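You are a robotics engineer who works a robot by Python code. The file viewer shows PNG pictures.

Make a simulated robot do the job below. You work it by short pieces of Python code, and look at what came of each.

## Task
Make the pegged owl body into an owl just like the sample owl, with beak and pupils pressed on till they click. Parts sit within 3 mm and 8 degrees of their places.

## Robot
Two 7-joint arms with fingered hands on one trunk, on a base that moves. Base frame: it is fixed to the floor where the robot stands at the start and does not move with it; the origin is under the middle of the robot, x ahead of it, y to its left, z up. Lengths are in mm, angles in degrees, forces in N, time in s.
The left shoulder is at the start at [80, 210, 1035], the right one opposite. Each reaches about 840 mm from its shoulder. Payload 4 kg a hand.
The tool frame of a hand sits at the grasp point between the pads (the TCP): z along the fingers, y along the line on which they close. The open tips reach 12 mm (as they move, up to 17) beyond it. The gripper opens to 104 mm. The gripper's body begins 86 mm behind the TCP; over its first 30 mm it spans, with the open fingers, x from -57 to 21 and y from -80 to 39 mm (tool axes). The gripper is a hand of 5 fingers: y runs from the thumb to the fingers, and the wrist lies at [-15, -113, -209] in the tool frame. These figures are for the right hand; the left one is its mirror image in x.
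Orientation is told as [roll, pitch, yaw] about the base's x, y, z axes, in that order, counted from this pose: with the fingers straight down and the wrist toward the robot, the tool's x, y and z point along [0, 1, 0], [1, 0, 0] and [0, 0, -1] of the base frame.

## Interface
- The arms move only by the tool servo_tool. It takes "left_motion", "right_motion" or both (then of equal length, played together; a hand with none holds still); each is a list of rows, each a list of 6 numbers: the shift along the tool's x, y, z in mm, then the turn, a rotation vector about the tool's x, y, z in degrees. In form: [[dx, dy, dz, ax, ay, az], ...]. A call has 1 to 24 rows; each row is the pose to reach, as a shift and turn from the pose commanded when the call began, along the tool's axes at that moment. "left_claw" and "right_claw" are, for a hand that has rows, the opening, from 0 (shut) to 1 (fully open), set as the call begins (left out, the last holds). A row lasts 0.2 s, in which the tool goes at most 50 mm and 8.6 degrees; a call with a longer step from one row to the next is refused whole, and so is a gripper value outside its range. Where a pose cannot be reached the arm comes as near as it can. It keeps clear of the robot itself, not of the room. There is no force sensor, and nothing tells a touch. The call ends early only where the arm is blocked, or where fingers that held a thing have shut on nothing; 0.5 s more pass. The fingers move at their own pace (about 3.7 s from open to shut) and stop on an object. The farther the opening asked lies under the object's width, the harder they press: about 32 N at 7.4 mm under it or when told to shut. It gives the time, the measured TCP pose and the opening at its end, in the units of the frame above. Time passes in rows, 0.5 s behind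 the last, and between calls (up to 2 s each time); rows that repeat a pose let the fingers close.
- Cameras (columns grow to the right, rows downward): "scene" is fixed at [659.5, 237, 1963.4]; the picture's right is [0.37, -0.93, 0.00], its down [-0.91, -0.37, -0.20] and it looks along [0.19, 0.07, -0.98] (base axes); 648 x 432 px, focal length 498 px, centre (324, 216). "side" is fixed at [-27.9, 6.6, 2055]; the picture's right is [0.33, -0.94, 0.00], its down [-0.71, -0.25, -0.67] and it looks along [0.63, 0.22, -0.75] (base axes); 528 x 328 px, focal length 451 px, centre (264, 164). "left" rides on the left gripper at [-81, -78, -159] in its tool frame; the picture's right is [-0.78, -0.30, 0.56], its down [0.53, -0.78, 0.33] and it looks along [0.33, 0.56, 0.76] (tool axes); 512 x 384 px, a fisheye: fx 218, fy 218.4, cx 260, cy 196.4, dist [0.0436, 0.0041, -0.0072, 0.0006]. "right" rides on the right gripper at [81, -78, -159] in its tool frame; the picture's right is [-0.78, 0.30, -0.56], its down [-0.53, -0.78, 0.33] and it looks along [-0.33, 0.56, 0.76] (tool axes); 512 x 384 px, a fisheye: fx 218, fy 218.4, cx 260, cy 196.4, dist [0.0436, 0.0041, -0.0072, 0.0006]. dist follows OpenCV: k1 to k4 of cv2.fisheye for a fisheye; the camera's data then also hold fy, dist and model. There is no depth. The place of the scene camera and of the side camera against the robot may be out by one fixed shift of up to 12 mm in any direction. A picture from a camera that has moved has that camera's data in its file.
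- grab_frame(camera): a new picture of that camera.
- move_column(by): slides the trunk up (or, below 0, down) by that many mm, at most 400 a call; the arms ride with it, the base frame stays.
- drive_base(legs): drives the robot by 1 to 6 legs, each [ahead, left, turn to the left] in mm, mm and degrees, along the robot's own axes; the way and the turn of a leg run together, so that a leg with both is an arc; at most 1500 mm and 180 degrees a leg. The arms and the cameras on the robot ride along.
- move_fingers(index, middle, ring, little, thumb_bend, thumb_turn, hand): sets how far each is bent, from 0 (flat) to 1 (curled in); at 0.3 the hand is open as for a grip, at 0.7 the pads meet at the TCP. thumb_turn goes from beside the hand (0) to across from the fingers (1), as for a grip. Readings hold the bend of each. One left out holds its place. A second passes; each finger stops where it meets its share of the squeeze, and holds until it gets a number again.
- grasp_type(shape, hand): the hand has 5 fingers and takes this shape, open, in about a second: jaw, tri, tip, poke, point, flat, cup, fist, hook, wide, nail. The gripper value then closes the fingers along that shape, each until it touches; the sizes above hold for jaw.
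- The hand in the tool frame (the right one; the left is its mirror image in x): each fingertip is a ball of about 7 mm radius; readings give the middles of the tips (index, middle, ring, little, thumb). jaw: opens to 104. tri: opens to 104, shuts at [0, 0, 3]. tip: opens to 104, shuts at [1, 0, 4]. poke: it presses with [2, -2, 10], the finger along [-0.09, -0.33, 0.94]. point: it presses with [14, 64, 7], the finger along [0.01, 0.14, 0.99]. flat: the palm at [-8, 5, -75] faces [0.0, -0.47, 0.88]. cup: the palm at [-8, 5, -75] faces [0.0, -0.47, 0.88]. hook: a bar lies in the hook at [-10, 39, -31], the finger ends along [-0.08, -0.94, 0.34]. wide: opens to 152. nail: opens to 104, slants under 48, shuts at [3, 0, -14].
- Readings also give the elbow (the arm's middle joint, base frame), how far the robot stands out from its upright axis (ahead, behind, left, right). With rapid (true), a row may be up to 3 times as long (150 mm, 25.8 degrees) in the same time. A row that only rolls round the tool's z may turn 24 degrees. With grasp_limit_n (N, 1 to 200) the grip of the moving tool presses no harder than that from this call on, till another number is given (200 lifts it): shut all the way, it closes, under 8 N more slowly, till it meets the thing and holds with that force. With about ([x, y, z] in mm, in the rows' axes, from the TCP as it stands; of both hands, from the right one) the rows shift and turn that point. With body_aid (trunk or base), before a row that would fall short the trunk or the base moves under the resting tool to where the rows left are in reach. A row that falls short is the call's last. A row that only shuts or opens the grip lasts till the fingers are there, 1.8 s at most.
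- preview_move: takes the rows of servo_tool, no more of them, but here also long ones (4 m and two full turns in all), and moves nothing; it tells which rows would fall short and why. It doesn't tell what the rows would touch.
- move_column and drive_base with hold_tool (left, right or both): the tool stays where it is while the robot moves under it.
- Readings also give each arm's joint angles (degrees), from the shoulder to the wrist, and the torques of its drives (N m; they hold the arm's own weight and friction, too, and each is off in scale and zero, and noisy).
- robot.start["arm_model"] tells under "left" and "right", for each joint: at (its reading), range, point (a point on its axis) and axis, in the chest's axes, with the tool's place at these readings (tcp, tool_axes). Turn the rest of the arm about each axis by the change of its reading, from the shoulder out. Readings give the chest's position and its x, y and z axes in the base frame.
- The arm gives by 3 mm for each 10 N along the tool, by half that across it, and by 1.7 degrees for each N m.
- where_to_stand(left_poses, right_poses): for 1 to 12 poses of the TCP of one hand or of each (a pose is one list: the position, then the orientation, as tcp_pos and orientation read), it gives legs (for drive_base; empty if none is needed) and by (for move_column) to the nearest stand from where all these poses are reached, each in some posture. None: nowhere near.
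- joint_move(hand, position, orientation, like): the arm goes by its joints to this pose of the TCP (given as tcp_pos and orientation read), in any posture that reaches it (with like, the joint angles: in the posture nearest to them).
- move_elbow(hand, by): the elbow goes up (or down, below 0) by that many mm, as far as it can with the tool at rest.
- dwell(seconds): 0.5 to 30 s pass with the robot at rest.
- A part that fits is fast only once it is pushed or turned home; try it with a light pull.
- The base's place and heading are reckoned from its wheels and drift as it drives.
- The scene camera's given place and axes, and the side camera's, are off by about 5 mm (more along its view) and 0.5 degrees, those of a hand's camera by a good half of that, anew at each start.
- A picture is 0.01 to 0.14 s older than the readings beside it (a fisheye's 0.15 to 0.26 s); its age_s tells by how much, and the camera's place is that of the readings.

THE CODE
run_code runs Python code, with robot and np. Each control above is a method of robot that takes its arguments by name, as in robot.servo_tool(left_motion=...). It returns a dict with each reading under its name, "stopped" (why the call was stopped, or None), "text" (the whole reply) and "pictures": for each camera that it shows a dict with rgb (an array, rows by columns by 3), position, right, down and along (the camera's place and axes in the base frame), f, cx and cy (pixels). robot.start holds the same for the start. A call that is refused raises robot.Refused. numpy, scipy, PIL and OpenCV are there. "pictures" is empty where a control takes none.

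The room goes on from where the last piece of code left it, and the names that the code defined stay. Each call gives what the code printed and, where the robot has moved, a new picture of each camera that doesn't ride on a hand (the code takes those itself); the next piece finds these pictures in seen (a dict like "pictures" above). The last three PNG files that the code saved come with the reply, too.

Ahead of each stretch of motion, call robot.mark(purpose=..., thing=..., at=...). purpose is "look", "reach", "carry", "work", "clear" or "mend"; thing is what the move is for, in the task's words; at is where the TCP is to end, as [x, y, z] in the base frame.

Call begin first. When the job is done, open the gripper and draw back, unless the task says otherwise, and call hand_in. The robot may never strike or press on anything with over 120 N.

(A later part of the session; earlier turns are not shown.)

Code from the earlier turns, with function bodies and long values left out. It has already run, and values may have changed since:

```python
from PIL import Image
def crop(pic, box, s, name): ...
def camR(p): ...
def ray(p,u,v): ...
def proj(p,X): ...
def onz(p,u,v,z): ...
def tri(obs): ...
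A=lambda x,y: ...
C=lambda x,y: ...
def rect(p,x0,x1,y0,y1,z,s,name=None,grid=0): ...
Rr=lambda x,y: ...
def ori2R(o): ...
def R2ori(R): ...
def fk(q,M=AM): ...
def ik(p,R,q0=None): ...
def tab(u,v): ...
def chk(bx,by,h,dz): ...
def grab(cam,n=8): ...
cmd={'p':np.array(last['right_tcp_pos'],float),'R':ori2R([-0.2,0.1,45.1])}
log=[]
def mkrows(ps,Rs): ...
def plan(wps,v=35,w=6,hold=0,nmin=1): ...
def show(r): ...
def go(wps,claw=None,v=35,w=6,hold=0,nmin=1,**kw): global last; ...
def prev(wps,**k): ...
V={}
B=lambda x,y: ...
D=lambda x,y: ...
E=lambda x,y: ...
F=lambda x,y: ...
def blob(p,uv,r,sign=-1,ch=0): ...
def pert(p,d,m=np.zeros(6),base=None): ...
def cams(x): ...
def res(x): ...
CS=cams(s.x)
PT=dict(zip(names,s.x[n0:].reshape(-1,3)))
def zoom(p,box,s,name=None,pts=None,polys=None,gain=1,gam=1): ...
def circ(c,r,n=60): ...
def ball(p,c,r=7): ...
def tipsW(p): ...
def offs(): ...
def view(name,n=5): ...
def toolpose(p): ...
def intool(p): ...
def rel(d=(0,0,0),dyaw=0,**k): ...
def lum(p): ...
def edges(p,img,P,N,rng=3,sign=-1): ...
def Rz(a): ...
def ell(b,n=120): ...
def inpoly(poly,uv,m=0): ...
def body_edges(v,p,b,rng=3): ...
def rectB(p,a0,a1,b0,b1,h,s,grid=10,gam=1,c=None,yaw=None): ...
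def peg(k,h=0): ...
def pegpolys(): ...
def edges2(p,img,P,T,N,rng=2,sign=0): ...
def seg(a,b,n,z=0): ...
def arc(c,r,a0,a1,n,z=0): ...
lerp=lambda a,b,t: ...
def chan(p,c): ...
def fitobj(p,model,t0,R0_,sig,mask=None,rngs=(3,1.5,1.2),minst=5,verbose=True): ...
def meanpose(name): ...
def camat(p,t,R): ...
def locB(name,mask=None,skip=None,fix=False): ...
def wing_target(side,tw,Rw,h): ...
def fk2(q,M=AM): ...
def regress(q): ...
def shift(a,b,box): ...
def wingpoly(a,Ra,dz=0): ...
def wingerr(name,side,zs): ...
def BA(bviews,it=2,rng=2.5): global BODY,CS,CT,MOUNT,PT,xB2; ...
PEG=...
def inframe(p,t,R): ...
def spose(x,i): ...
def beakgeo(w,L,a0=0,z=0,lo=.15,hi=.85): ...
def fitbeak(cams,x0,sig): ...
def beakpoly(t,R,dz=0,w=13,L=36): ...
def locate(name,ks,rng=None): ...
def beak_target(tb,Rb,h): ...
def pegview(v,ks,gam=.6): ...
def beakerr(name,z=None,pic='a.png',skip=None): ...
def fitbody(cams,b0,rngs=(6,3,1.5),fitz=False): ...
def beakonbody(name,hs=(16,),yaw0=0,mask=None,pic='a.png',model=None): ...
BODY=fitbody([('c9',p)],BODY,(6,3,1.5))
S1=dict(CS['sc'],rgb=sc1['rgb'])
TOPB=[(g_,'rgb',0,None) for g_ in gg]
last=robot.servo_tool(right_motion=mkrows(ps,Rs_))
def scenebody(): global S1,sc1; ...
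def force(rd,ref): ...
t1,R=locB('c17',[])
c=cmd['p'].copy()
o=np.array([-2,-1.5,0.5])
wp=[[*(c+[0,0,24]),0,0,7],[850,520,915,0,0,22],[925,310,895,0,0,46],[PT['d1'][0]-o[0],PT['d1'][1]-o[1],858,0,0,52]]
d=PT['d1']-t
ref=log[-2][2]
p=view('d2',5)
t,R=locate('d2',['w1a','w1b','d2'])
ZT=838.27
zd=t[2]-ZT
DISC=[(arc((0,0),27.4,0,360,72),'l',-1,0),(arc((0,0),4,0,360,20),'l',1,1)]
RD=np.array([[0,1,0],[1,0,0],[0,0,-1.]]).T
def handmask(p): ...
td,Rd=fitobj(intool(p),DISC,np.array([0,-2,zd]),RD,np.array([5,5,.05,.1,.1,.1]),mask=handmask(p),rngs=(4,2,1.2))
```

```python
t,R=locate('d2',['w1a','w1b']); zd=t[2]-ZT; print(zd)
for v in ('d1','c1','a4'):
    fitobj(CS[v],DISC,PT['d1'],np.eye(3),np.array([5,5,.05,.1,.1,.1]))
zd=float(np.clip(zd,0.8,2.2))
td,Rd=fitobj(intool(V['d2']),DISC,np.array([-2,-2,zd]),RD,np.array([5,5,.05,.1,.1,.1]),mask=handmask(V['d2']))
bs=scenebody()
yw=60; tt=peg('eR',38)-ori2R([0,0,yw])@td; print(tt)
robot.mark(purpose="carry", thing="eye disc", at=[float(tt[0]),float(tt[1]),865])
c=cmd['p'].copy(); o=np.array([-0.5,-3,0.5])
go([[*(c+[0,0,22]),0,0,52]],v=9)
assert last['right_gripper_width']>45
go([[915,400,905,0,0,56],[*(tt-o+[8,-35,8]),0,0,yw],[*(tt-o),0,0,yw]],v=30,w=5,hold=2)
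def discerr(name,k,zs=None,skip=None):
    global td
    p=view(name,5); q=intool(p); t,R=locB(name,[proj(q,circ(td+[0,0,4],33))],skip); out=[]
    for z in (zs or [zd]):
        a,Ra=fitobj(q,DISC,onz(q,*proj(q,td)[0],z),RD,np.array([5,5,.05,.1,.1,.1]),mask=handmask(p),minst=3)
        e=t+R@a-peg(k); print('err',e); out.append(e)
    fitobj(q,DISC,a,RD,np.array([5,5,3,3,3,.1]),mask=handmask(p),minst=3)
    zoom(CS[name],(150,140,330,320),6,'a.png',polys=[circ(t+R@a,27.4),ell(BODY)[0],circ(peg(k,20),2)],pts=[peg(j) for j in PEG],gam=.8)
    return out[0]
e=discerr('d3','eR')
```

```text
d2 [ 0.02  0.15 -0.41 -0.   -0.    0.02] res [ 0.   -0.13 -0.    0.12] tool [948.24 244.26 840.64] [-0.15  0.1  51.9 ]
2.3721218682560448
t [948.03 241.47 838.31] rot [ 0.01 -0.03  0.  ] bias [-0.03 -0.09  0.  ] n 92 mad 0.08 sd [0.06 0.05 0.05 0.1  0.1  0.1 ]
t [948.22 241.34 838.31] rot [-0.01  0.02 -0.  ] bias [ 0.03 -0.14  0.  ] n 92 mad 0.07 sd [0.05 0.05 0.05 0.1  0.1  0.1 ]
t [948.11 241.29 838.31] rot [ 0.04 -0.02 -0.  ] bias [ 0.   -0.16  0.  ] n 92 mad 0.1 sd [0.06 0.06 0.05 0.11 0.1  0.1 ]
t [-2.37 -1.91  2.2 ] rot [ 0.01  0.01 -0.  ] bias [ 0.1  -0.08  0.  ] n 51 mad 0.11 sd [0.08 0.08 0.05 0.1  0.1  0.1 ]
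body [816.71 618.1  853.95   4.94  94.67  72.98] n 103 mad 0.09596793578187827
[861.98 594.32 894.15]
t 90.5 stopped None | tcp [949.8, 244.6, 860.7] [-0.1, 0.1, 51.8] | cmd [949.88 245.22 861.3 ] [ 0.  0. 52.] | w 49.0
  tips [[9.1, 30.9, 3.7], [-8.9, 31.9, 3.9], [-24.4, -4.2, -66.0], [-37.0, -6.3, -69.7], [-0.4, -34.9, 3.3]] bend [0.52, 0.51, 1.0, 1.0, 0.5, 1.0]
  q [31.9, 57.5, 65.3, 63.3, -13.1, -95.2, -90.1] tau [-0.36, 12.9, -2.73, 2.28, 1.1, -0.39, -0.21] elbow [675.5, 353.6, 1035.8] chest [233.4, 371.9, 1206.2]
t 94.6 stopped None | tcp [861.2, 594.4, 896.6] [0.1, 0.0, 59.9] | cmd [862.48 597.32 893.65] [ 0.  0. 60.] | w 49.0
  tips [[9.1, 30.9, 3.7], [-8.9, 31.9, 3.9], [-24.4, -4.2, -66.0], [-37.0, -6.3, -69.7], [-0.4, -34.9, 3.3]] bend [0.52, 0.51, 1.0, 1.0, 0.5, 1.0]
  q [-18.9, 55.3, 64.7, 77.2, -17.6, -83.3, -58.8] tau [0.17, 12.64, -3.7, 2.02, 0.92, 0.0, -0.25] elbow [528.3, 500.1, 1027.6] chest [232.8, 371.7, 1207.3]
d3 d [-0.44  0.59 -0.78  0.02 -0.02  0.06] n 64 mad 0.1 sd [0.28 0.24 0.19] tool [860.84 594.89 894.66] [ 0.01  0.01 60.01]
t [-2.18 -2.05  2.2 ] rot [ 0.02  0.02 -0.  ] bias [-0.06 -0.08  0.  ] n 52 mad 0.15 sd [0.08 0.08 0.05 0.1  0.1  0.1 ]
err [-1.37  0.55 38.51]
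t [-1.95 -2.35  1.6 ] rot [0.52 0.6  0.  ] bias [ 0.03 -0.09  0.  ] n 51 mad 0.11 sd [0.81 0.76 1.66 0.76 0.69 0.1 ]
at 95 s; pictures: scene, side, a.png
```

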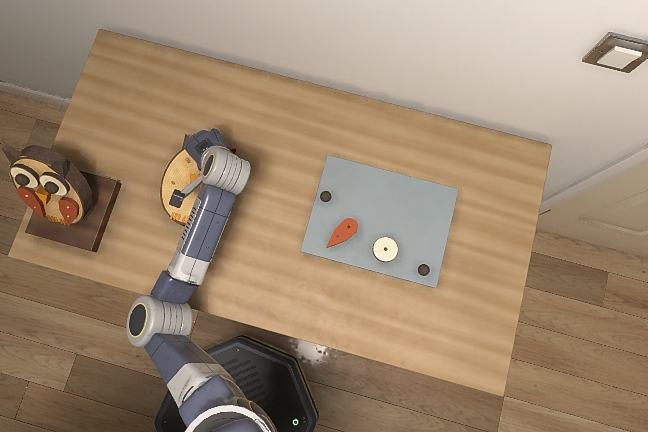

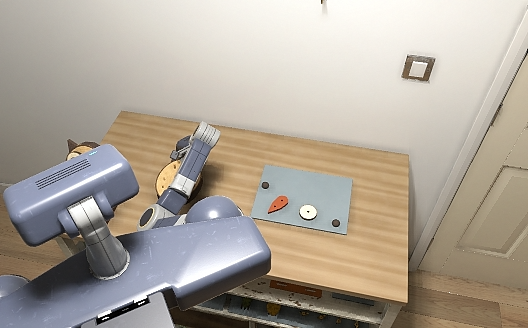

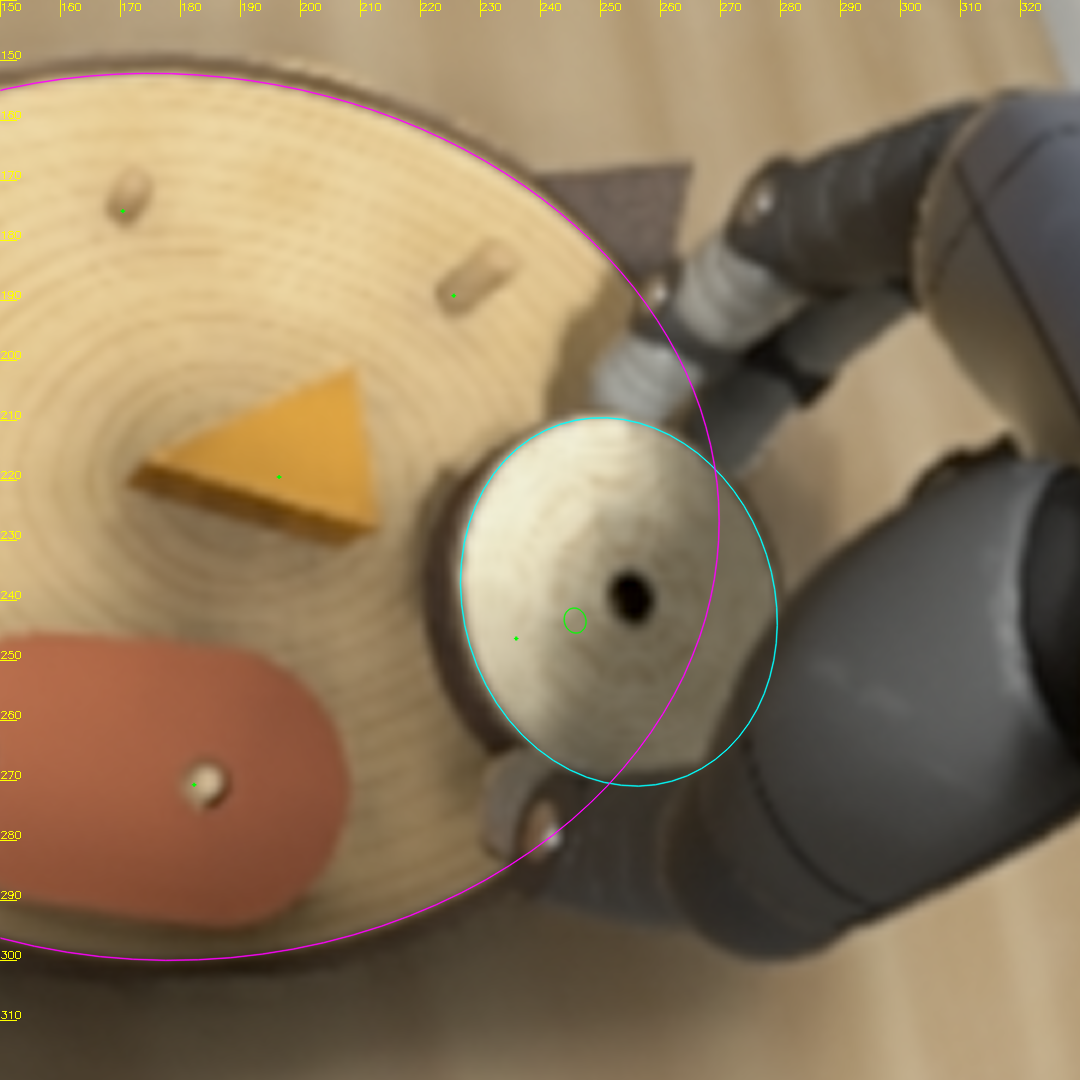

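```python
BODY[3]=5.05; BODY[0]=816.65; BODY[1]=618.2
t,R=locB('d3'); td=np.array([-2.18,-2.05,2.2]); e=t+R@td-peg('eR'); print(e)
Image.fromarray(pegview('d3',['eL','La','Lb'])).save('b.png')
rel((-e[0],-e[1],-7),v=4,hold=2); ref=last
e=discerr('d4','eR')
```

```text
d3 d [-0.37  0.66 -0.83  0.01  0.    0.01] n 65 mad 0.09 sd [0.24 0.22 0.17] tool [860.87 594.83 894.56] [ 0.02  0.03 59.96]
[-1.28  0.79 38.41]
t 95.8 stopped None | tcp [862.3, 593.8, 887.0] [0.1, 0.0, 59.9] | cmd [863.77 596.53 886.65] [ 0.  0. 60.] | w 49.0
  tips [[9.1, 30.9, 3.7], [-8.9, 31.9, 3.9], [-24.4, -4.2, -66.0], [-37.0, -6.3, -69.7], [-0.4, -34.9, 3.3]] bend [0.52, 0.51, 1.0, 1.0, 0.5, 1.0]
  q [-18.7, 54.6, 65.0, 76.3, -16.9, -82.1, -59.1] tau [-0.36, 12.04, -3.51, 2.55, 0.97, 0.05, -0.22] elbow [526.1, 503.2, 1026.9] chest [232.8, 371.7, 1207.3]
d4 d [ 0.27  0.63 -0.51  0.02 -0.01  0.03] n 64 mad 0.1 sd [0.25 0.22 0.17] tool [863.06 594.29 886.69] [ 0.01  0.   60.  ]
t [-2.25 -2.    2.2 ] rot [ 0.01  0.01 -0.  ] bias [ 0.02 -0.08  0.  ] n 51 mad 0.12 sd [0.08 0.08 0.05 0.1  0.1  0.1 ]
err [ 1.    0.26 30.54]
t [-2.11 -2.17  1.85] rot [ 0.34  0.25 -0.  ] bias [ 0.07 -0.08  0.  ] n 51 mad 0.13 sd [0.82 0.77 1.67 0.77 0.71 0.1 ]
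at 96 s; pictures: scene, side, b.png, a.png
```

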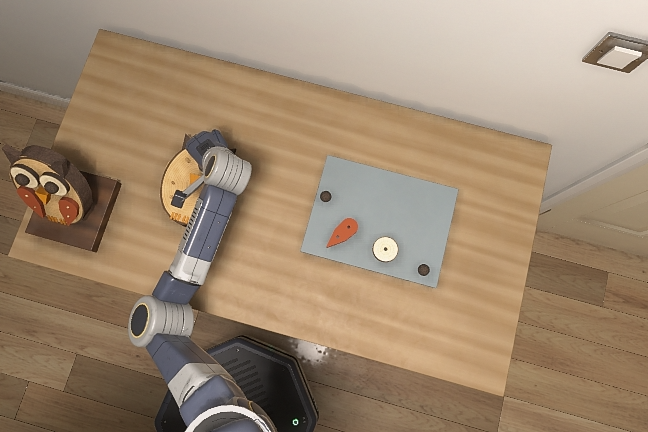

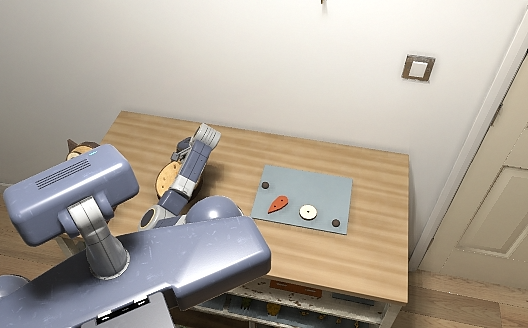

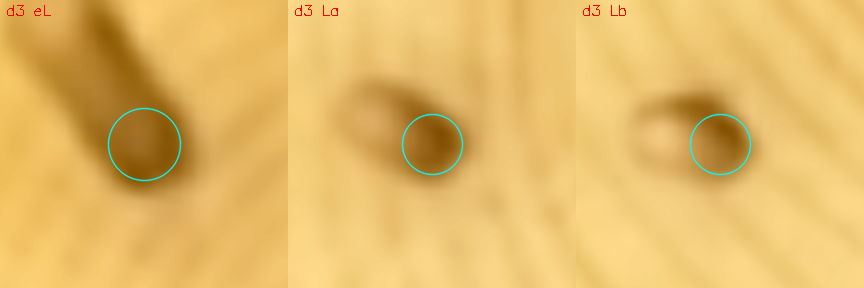

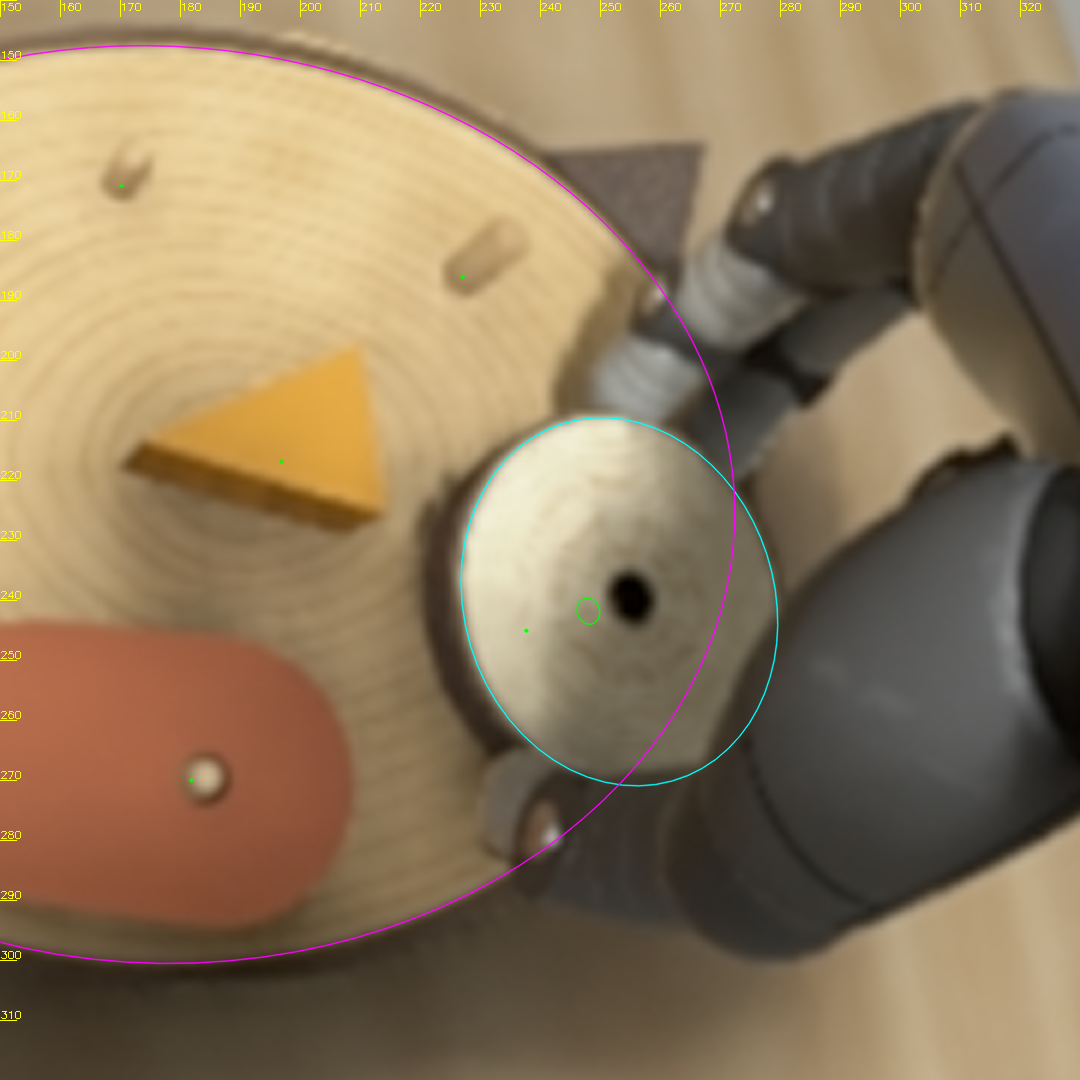

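```python
o=R2ori(cmd['R']); c=cmd['p'].copy()
go([[*(c+[-0.8,-0.4,-1]),*o],[*(c+[-0.8,-0.4,-8]),*o]],v=2.5,hold=1); print('F',force(last,ref)[0])
e=discerr('d5','eR')
```

```text
t 96.9 stopped None | tcp [861.5, 594.7, 879.9] [0.1, 0.1, 59.9] | cmd [862.97 596.13 878.65] [ 0.  0. 60.] | w 49.2
  tips [[9.1, 30.9, 3.7], [-8.9, 31.9, 3.9], [-24.4, -4.2, -66.0], [-37.0, -6.3, -69.7], [-0.4, -34.9, 3.3]] bend [0.52, 0.51, 1.0, 1.0, 0.49, 1.0]
  q [-19.0, 53.7, 65.3, 75.9, -16.4, -81.2, -59.1] tau [-0.53, 11.99, -3.41, 2.49, 1.05, 0.02, -0.16] elbow [523.1, 496.4, 1024.2] chest [232.8, 371.6, 1207.2]
F [ 0.12 -0.35  0.15]
d5 d [-0.26  0.09  0.91  0.02 -0.02  0.04] n 62 mad 0.1 sd [0.26 0.22 0.18] tool [861.46 594.37 880.64] [ 0.02  0.1  59.98]
t [-2.56 -2.03  2.2 ] rot [ 0.01  0.01 -0.  ] bias [ 0.09 -0.1   0.  ] n 52 mad 0.11 sd [0.08 0.08 0.05 0.1  0.1  0.1 ]
err [-0.35  0.15 24.5 ]
t [-2.38 -2.23  1.8 ] rot [ 0.18  0.2  -0.  ] bias [ 0.1  -0.11  0.  ] n 52 mad 0.11 sd [0.83 0.78 1.69 0.69 0.71 0.1 ]
at 97 s; pictures: scene, side, a.png
```

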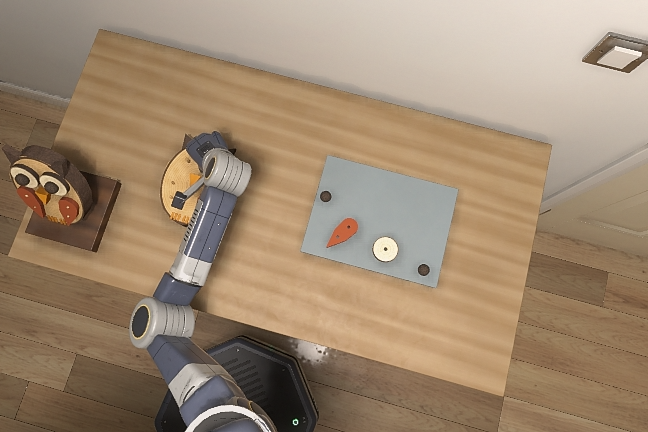

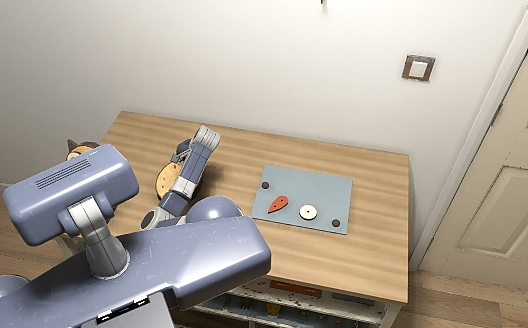

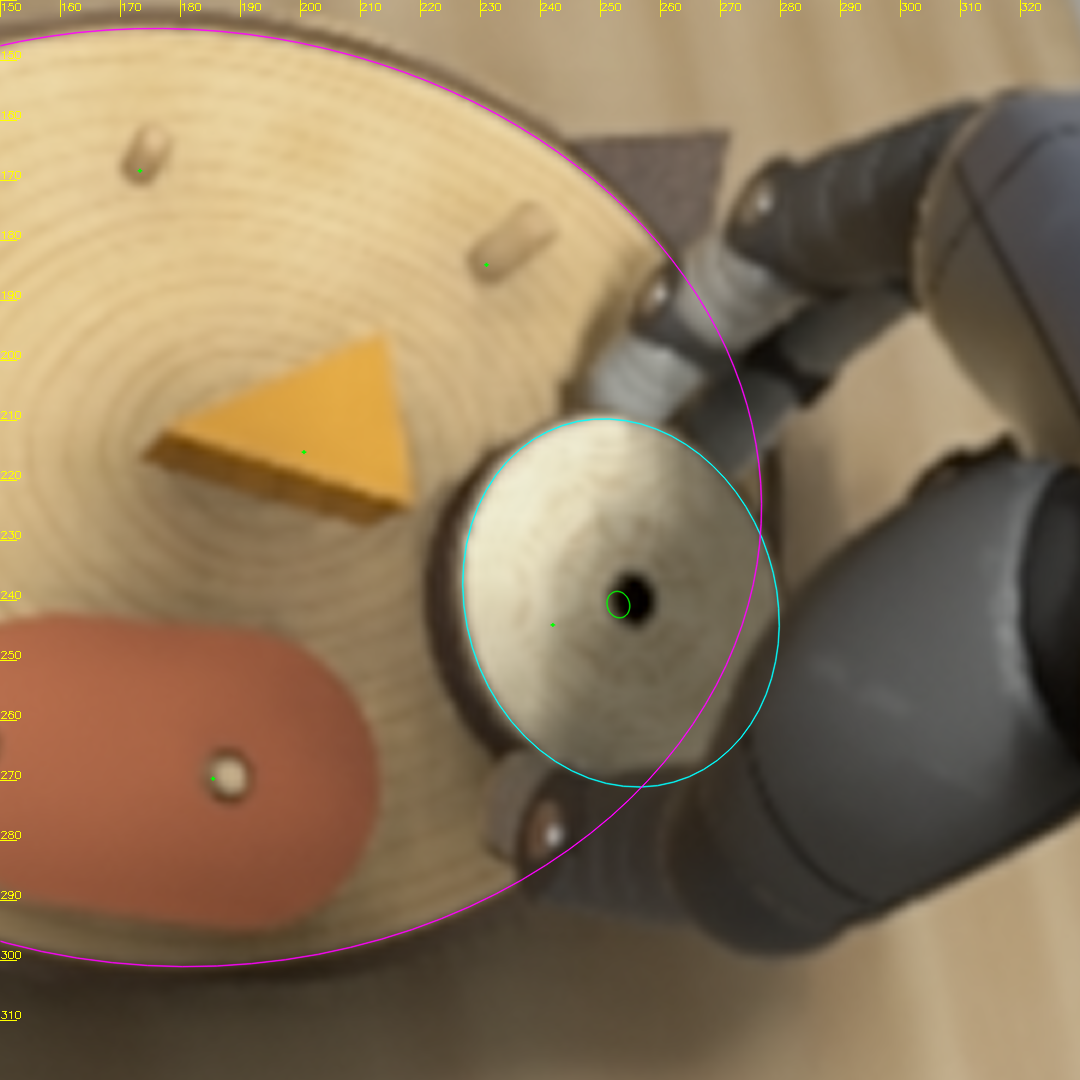

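```python
rel((0.2,0,-14.3),v=4,hold=1); print('F',force(last,ref)[0])
e=discerr('d6','eR')
```

```text
t 98.2 stopped None | tcp [862.1, 595.2, 867.3] [0.1, 0.0, 59.9] | cmd [863.17 596.13 864.35] [ 0.  0. 60.] | w 48.8
  tips [[8.9, 30.1, 3.7], [-8.9, 31.9, 3.9], [-24.4, -4.2, -66.0], [-37.0, -6.3, -69.7], [-0.4, -34.9, 3.3]] bend [0.52, 0.51, 1.0, 1.0, 0.49, 1.0]
  q [-19.3, 53.2, 67.0, 74.9, -16.2, -79.3, -60.1] tau [-0.41, 11.71, -3.57, 2.65, 1.01, 0.13, -0.21] elbow [517.8, 497.3, 1018.2] chest [232.7, 372.9, 1204.9]
F [-0.36 -0.21  0.29]
d6 d [-0.57  0.48  0.    0.01 -0.02  0.02] n 61 mad 0.08 sd [0.24 0.19 0.17] tool [861.68 595.08 867.11] [ 0.07  0.01 59.99]
t [-2.62 -2.24  2.2 ] rot [ 0.01  0.02 -0.  ] bias [0.04 0.43 0.  ] n 45 mad 0.14 sd [0.09 0.08 0.05 0.1  0.1  0.1 ]
err [-0.19  0.65 10.96]
t [-2.2  -2.83  1.01] rot [0.03 1.28 0.  ] bias [0.08 0.5  0.  ] n 45 mad 0.11 sd [0.86 0.81 1.78 0.68 0.73 0.1 ]
at 98 s; pictures: scene, side, a.png
```

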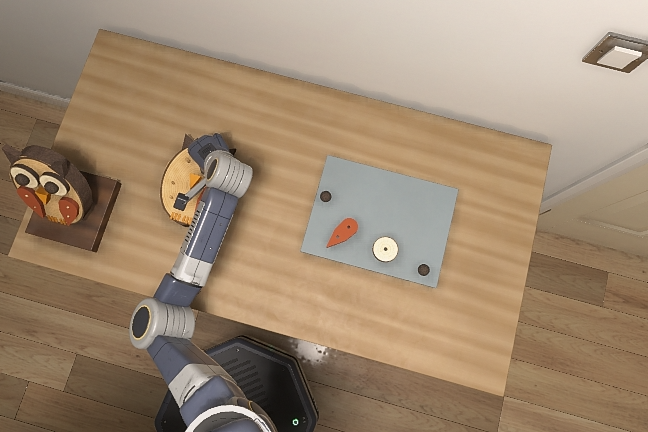

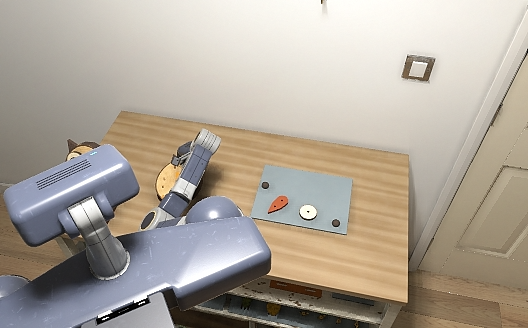

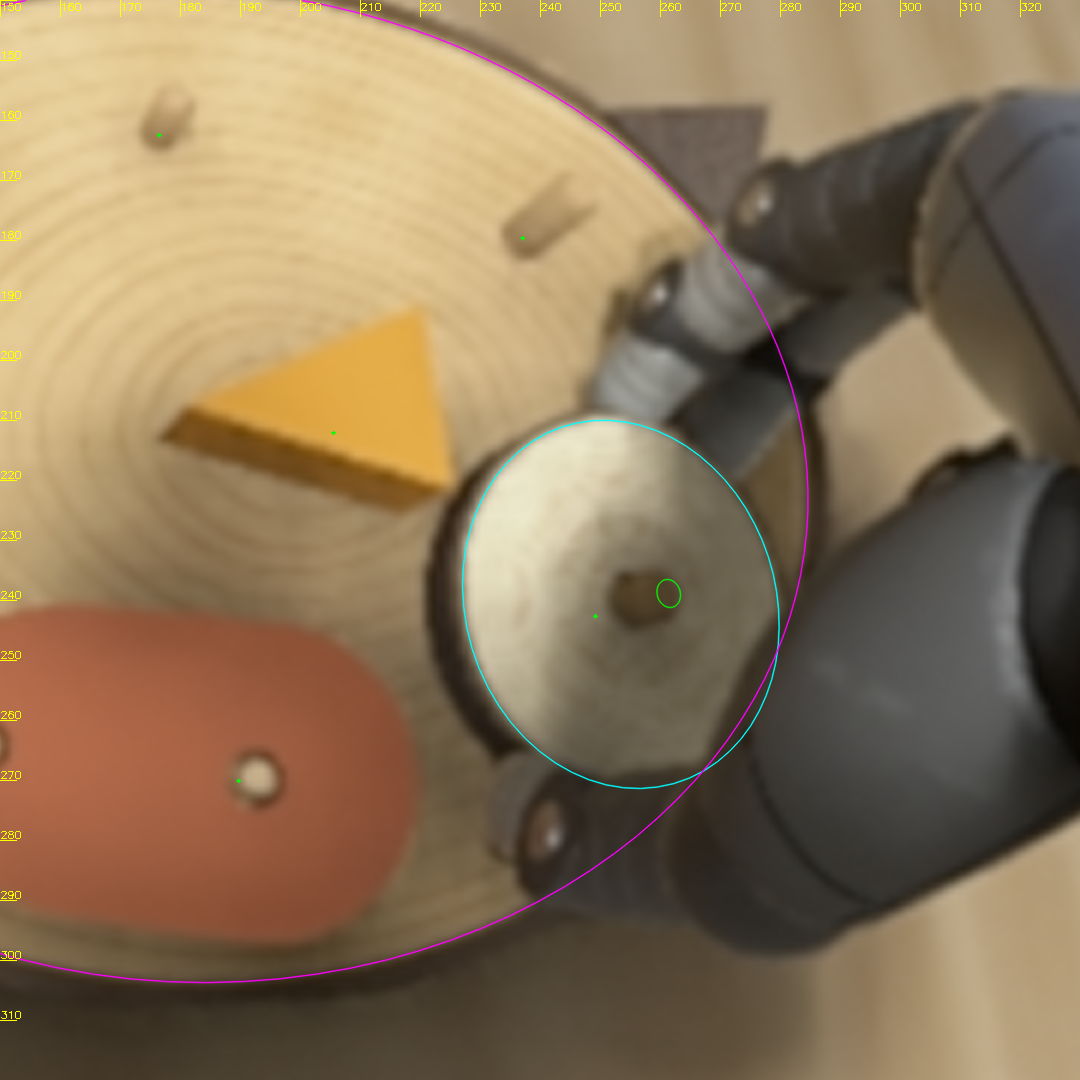

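```python
robot.mark(purpose="clear", thing="eye disc", at=[862,595,895])
rel((0,-0.3,-1.3),claw=0.63,hold=4)
robot.mark(purpose="reach", thing="eye disc", at=[841,158,841])
c=cmd['p'].copy(); o=np.array([-1.5,-1.5,0.5])
wp=[[*(c+[0,0,26]),0,0,59],[858,500,912,0,0,50],[845,230,888,0,0,26],[PT['d2'][0]-o[0],PT['d2'][1]-o[1],857,0,0,20]]
prev(wp)
go(wp,claw=0.68,v=35,w=6,hold=2)
p=view('e1',5); t,R=locate('e1',['w1a','w1b','d2'])
crop(p,(0,0,512,384),2.5,'a.png'); bs=scenebody()
zoom(S1,(150,125,250,235),8,'b.png',polys=[circ(peg('eR',8),27.4)]);
```

```text
t 99.7 stopped None | tcp [862.9, 594.4, 865.8] [0.0, -0.1, 59.9] | cmd [863.17 595.83 863.05] [ 0.  0. 60.] | w 65.4
  tips [[8.9, 39.9, 4.5], [-8.8, 39.8, 3.6], [-24.9, -6.5, -56.2], [-36.5, -8.0, -62.9], [-0.1, -39.8, 3.2]] bend [0.44, 0.45, 0.96, 0.97, 0.45, 1.0]
  q [-19.3, 53.1, 67.0, 74.8, -16.0, -79.1, -60.2] tau [-0.16, 11.39, -3.26, 1.58, 0.73, -0.09, -0.18] elbow [524.4, 499.9, 1021.3] chest [232.4, 372.8, 1204.9]
every row is in reach
right fingertips at the last pose, as now bent (base frame): [[876.0, 180.0, 854.0], [882.0, 163.0, 854.0], [843.0, 132.0, 914.0], [846.0, 121.0, 921.0], [804.0, 144.0, 855.0]]
t 103.5 stopped None | tcp [842.5, 157.8, 856.0] [0.4, 0.1, 20.2] | cmd [842.4  159.25 857.  ] [ 0.  0. 20.] | w 70.7
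  tips [[8.8, 41.6, 4.3], [-9.0, 41.2, 3.8], [-24.8, -7.2, -55.4], [-35.5, -9.8, -62.0], [0.1, -42.6, 3.9]] bend [0.43, 0.43, 0.95, 0.96, 0.43, 0.99]
  q [24.3, 46.1, 79.0, 94.7, -9.0, -96.3, -79.2] tau [-0.87, 8.64, -3.23, 2.59, 1.06, -0.13, -0.16] elbow [627.9, 370.3, 994.9] chest [233.2, 371.8, 1205.4]
e1 [ 0.72 -0.14 -3.18 -0.01 -0.01  0.  ] res [ 0.44  0.01 -0.12  0.06 -0.05 -0.08] tool [843.28 157.1  853.44] [ 0.32  0.05 20.21]
body [817.09 618.51 853.95   5.17  94.67  72.98] n 101 mad 0.08332869528285382
at 104 s; pictures: scene, side, a.png, b.png
```

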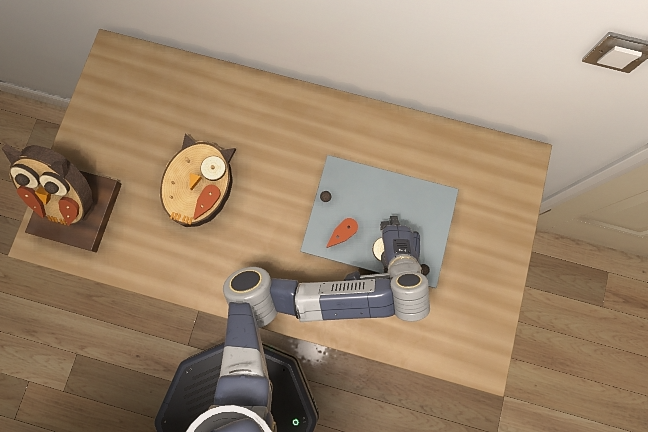

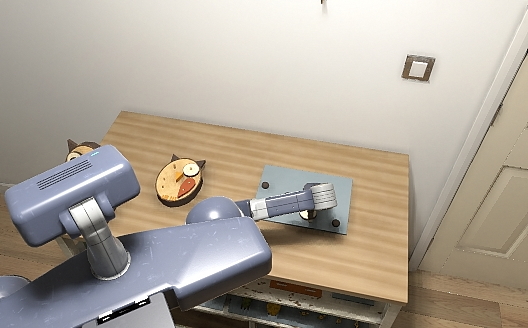

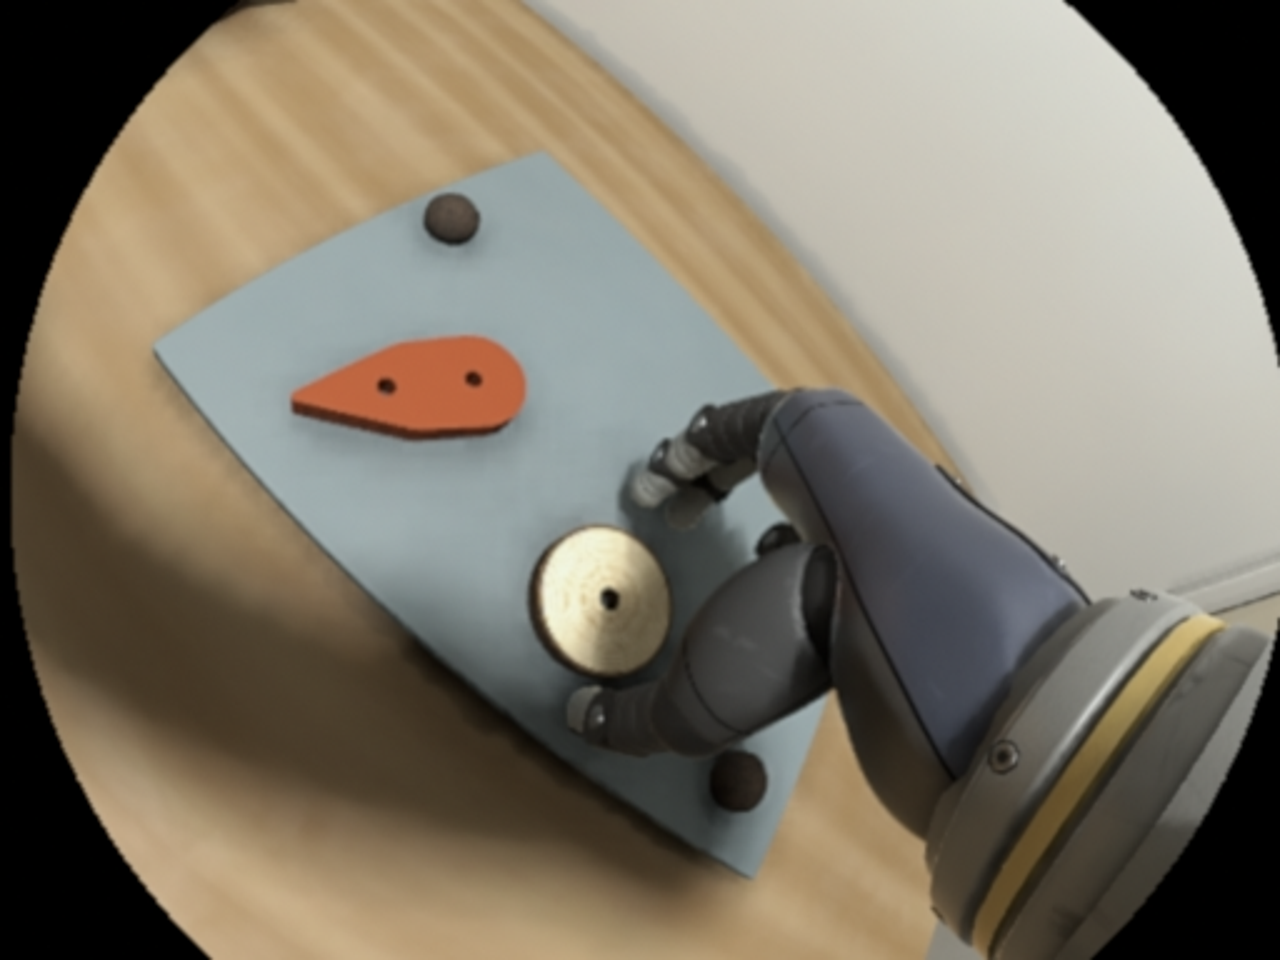

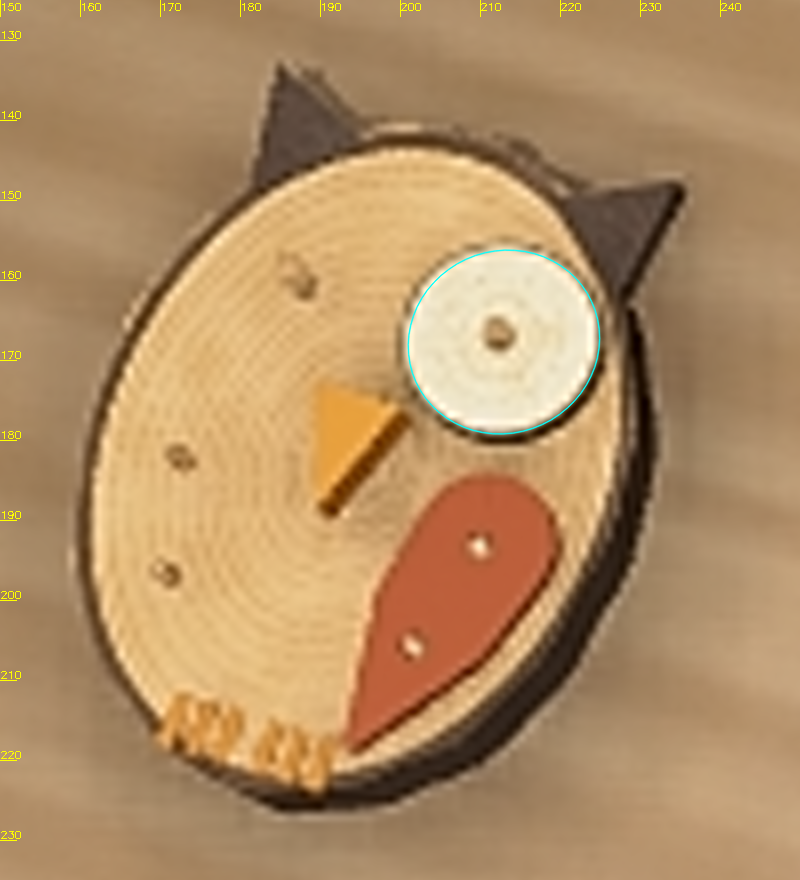

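```python
BODY[[0,1,3]]=[817.05,618.55,5.15]
DISC0=[(arc((0,0),27.4,0,360,72),'l',-1,None),DISC[1]]
q=intool(V['e1']); a_,_=fitobj(q,DISC0,(PT['d2']-t)@R,R.T,np.array([5,5,5,.1,.1,.1]),mask=handmask(V['e1'])); print(PT['d2']-R@a_)
t_,R_=toolpose(CS['d1']); a_,_=fitobj(intool(V['d1']),DISC0,(PT['d1']-t_)@R_,R_.T,np.array([5,5,5,.1,.1,.1]),mask=handmask(V['d1'])); print(PT['d1']-R_@a_,t_)
print(meanpose('e1')[0])
```

```text
t [ 1.84 -0.89 17.21] rot [0.03 0.02 0.  ] bias [ 0.   -0.09  0.  ] n 84 mad 0.1 sd [0.13 0.14 0.3  0.11 0.1  0.1 ]
[842.41 156.24 855.42]
t [ 1.54  0.49 19.59] rot [ 0.01 -0.02  0.  ] bias [ 0.   -0.08  0.  ] n 86 mad 0.1 sd [0.13 0.13 0.29 0.1  0.1  0.1 ]
[949.1  240.1  857.91] [949.02 240.21 857.75]
[842.55 157.25 856.61]
at 104 s; pictures: none, as the robot has not moved
```

```python
ref=last
rel((-0.8,1.7,-14.8),v=6); print('F',force(last,ref)[0])
rel((0,0,0),claw=0.0,grasp_limit_n=9,hold=4); print('F',force(last,ref)[0])
p=view('e2',5)
td,Rd=fitobj(intool(p),DISC0,np.array([-1,-2,2]),RD,np.array([5,5,2,.1,.1,.1]),mask=handmask(p),rngs=(4,2,1.2)); zd=td[2]
zoom(intool(p),(195,170,310,300),8,'b.png',polys=[circ(td,27.4),circ(td,4)],gam=.8)
assert last['right_gripper_width']>46 and -1<zd<3.5
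yw=8; tt=peg('eL',37)-ori2R([0,0,yw])@td; print(tt)
robot.mark(purpose="carry", thing="eye disc", at=[float(tt[0]),float(tt[1]),865])
c=cmd['p'].copy(); o=np.array([-0.5,-2.7,0.3])
go([[*(c+[0,0,22]),0,0,20]],v=9)
assert last['right_gripper_width']>45
go([[848,350,905,0,0,16],[*(tt-o+[0,-50,12]),0,0,yw+1],[*(tt-o),0,0,yw]],v=32,w=5,hold=2)
e=discerr('e3','eL')
```

```text
t 104.6 stopped None | tcp [841.0, 159.5, 843.1] [0.4, 0.2, 20.2] | cmd [841.6  160.95 842.2 ] [ 0.  0. 20.] | w 70.7
  tips [[8.8, 41.6, 4.3], [-9.0, 41.2, 3.8], [-24.8, -7.2, -55.4], [-35.5, -9.8, -62.0], [0.1, -42.6, 3.9]] bend [0.43, 0.43, 0.95, 0.96, 0.43, 0.99]
  q [23.3, 44.5, 80.4, 94.0, -7.5, -94.4, -79.4] tau [0.42, 8.75, -3.41, 2.48, 1.12, -0.19, -0.27] elbow [627.3, 372.7, 992.1] chest [233.3, 371.7, 1205.4]
F [ 0.32  0.25 -0.72]
t 107.1 stopped None | tcp [842.1, 159.6, 848.4] [0.3, -0.4, 20.2] | cmd [841.6  160.95 842.2 ] [ 0.  0. 20.] | w 39.1
  tips [[9.2, 25.0, 3.6], [-9.0, 28.4, 4.6], [-24.4, -6.2, -63.5], [-36.1, -6.1, -69.7], [0.3, -28.3, 2.4]] bend [0.56, 0.54, 1.0, 1.0, 0.55, 1.0]
  q [23.5, 44.9, 80.1, 94.2, -7.5, -94.7, -79.3] tau [-0.07, 6.36, -1.63, 1.08, 0.05, -0.35, -0.35] elbow [621.3, 372.3, 991.2] chest [233.5, 371.6, 1206.0]
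F [1.25 0.21 6.7 ]
t [-1.13 -3.25  9.23] rot [ 0.    0.04 -0.  ] bias [-0.   -0.09  0.  ] n 55 mad 0.12 sd [0.19 0.23 0.47 0.1  0.11 0.1 ]
Traceback (most recent call last):
  File "code68", line 8, in <module>
    assert last['right_gripper_width']>46 and -1<zd<3.5
           ^^^^^^^^^^^^^^^^^^^^^^^^^^^^^^^^^^^^^^^^^^^^
AssertionError
at 107 s; pictures: scene, side, b.png
```

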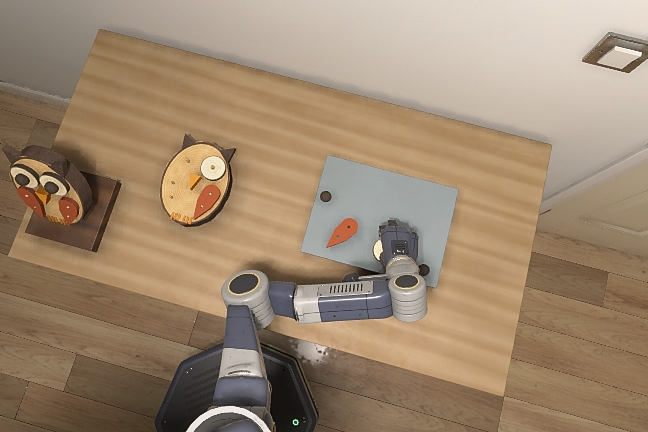

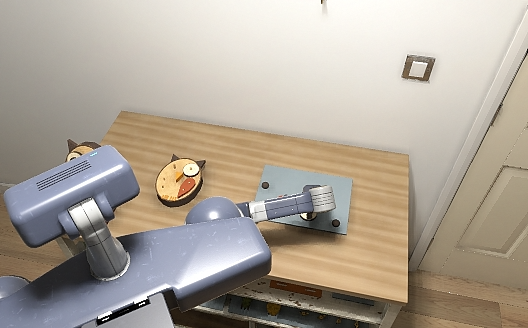

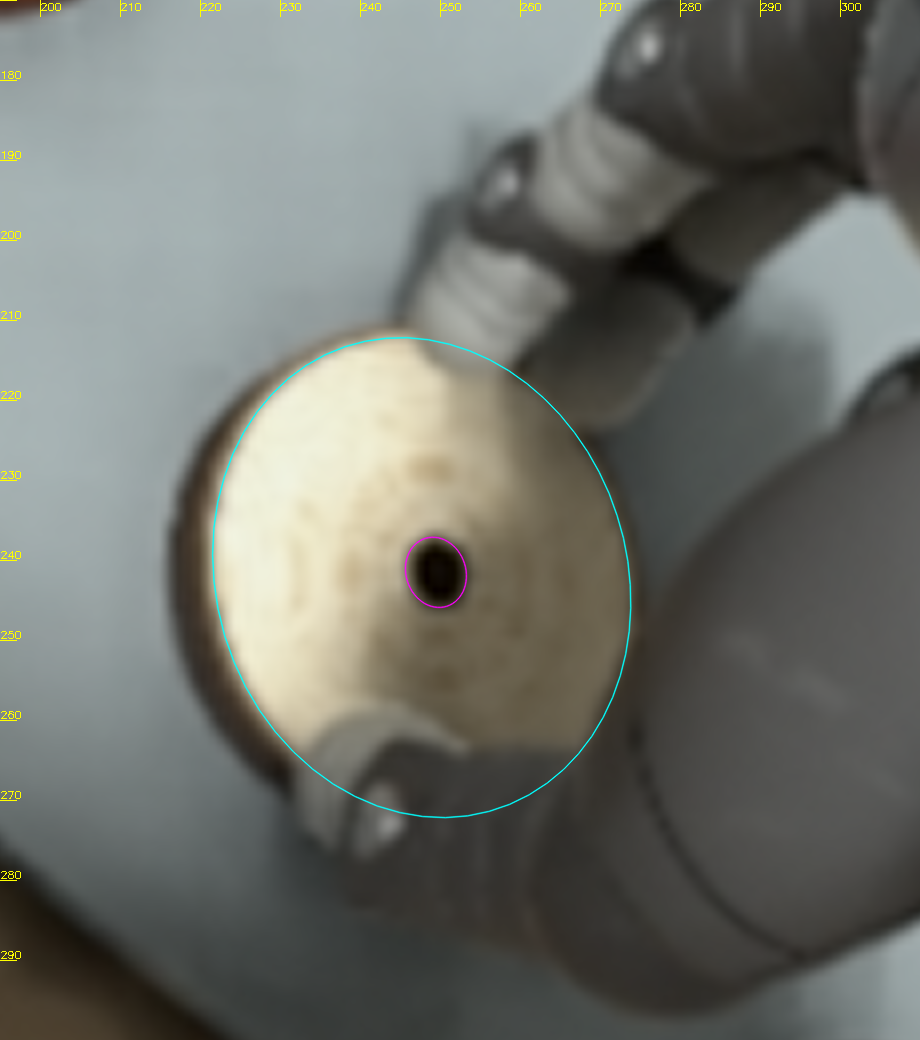

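```python
robot.mark(purpose="mend", thing="eye disc", at=[841,158,840])
rel((0,0,0),claw=0.66,hold=3,grasp_limit_n=10)
rel((-1,-1,-3.8),nmin=2,hold=1); print('F',force(last,ref)[0])
p=view('e2b',4)
td,Rd=fitobj(intool(p),DISC0,np.array([-1,-2,2]),RD,np.array([5,5,2,.1,.1,.1]),mask=handmask(p),rngs=(4,2,1.2))
zoom(intool(p),(195,170,310,300),8,'b.png',polys=[circ(td,27.4),circ(td,4)],gam=.8);
```

```text
t 108.8 stopped None | tcp [840.4, 159.3, 844.0] [0.3, 0.0, 20.2] | cmd [841.6  160.95 842.2 ] [ 0.  0. 20.] | w 69.0
  tips [[9.2, 41.2, 4.7], [-9.7, 41.7, 4.1], [-25.3, -7.2, -55.7], [-36.8, -8.0, -61.5], [0.0, -43.5, 3.1]] bend [0.43, 0.43, 0.95, 0.96, 0.44, 0.99]
  q [23.4, 44.6, 80.3, 93.9, -7.5, -94.5, -79.5] tau [-0.28, 8.85, -3.45, 2.71, 1.08, -0.21, -0.17] elbow [621.2, 375.4, 989.3] chest [234.5, 372.3, 1206.1]
t 110.3 stopped None | tcp [838.6, 157.3, 839.0] [0.2, -0.1, 20.2] | cmd [840.6  159.95 838.4 ] [ 0.  0. 20.] | w 69.0
  tips [[9.2, 41.2, 4.7], [-9.7, 41.7, 4.1], [-25.3, -7.2, -55.7], [-36.8, -8.0, -61.5], [0.0, -43.5, 3.1]] bend [0.43, 0.43, 0.95, 0.96, 0.44, 0.99]
  q [23.2, 44.0, 80.8, 93.9, -6.9, -94.1, -79.8] tau [-0.89, 7.57, -2.71, 2.51, 0.81, -0.36, -0.23] elbow [621.6, 373.9, 986.3] chest [234.3, 372.3, 1206.1]
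F [ 1.2  -0.29  1.07]
t [-0.11 -3.99  1.22] rot [0.01 0.   0.  ] bias [ 0.   -0.13  0.  ] n 66 mad 0.1 sd [0.15 0.19 0.37 0.1  0.1  0.1 ]
at 110 s; pictures: scene, side, b.png
```

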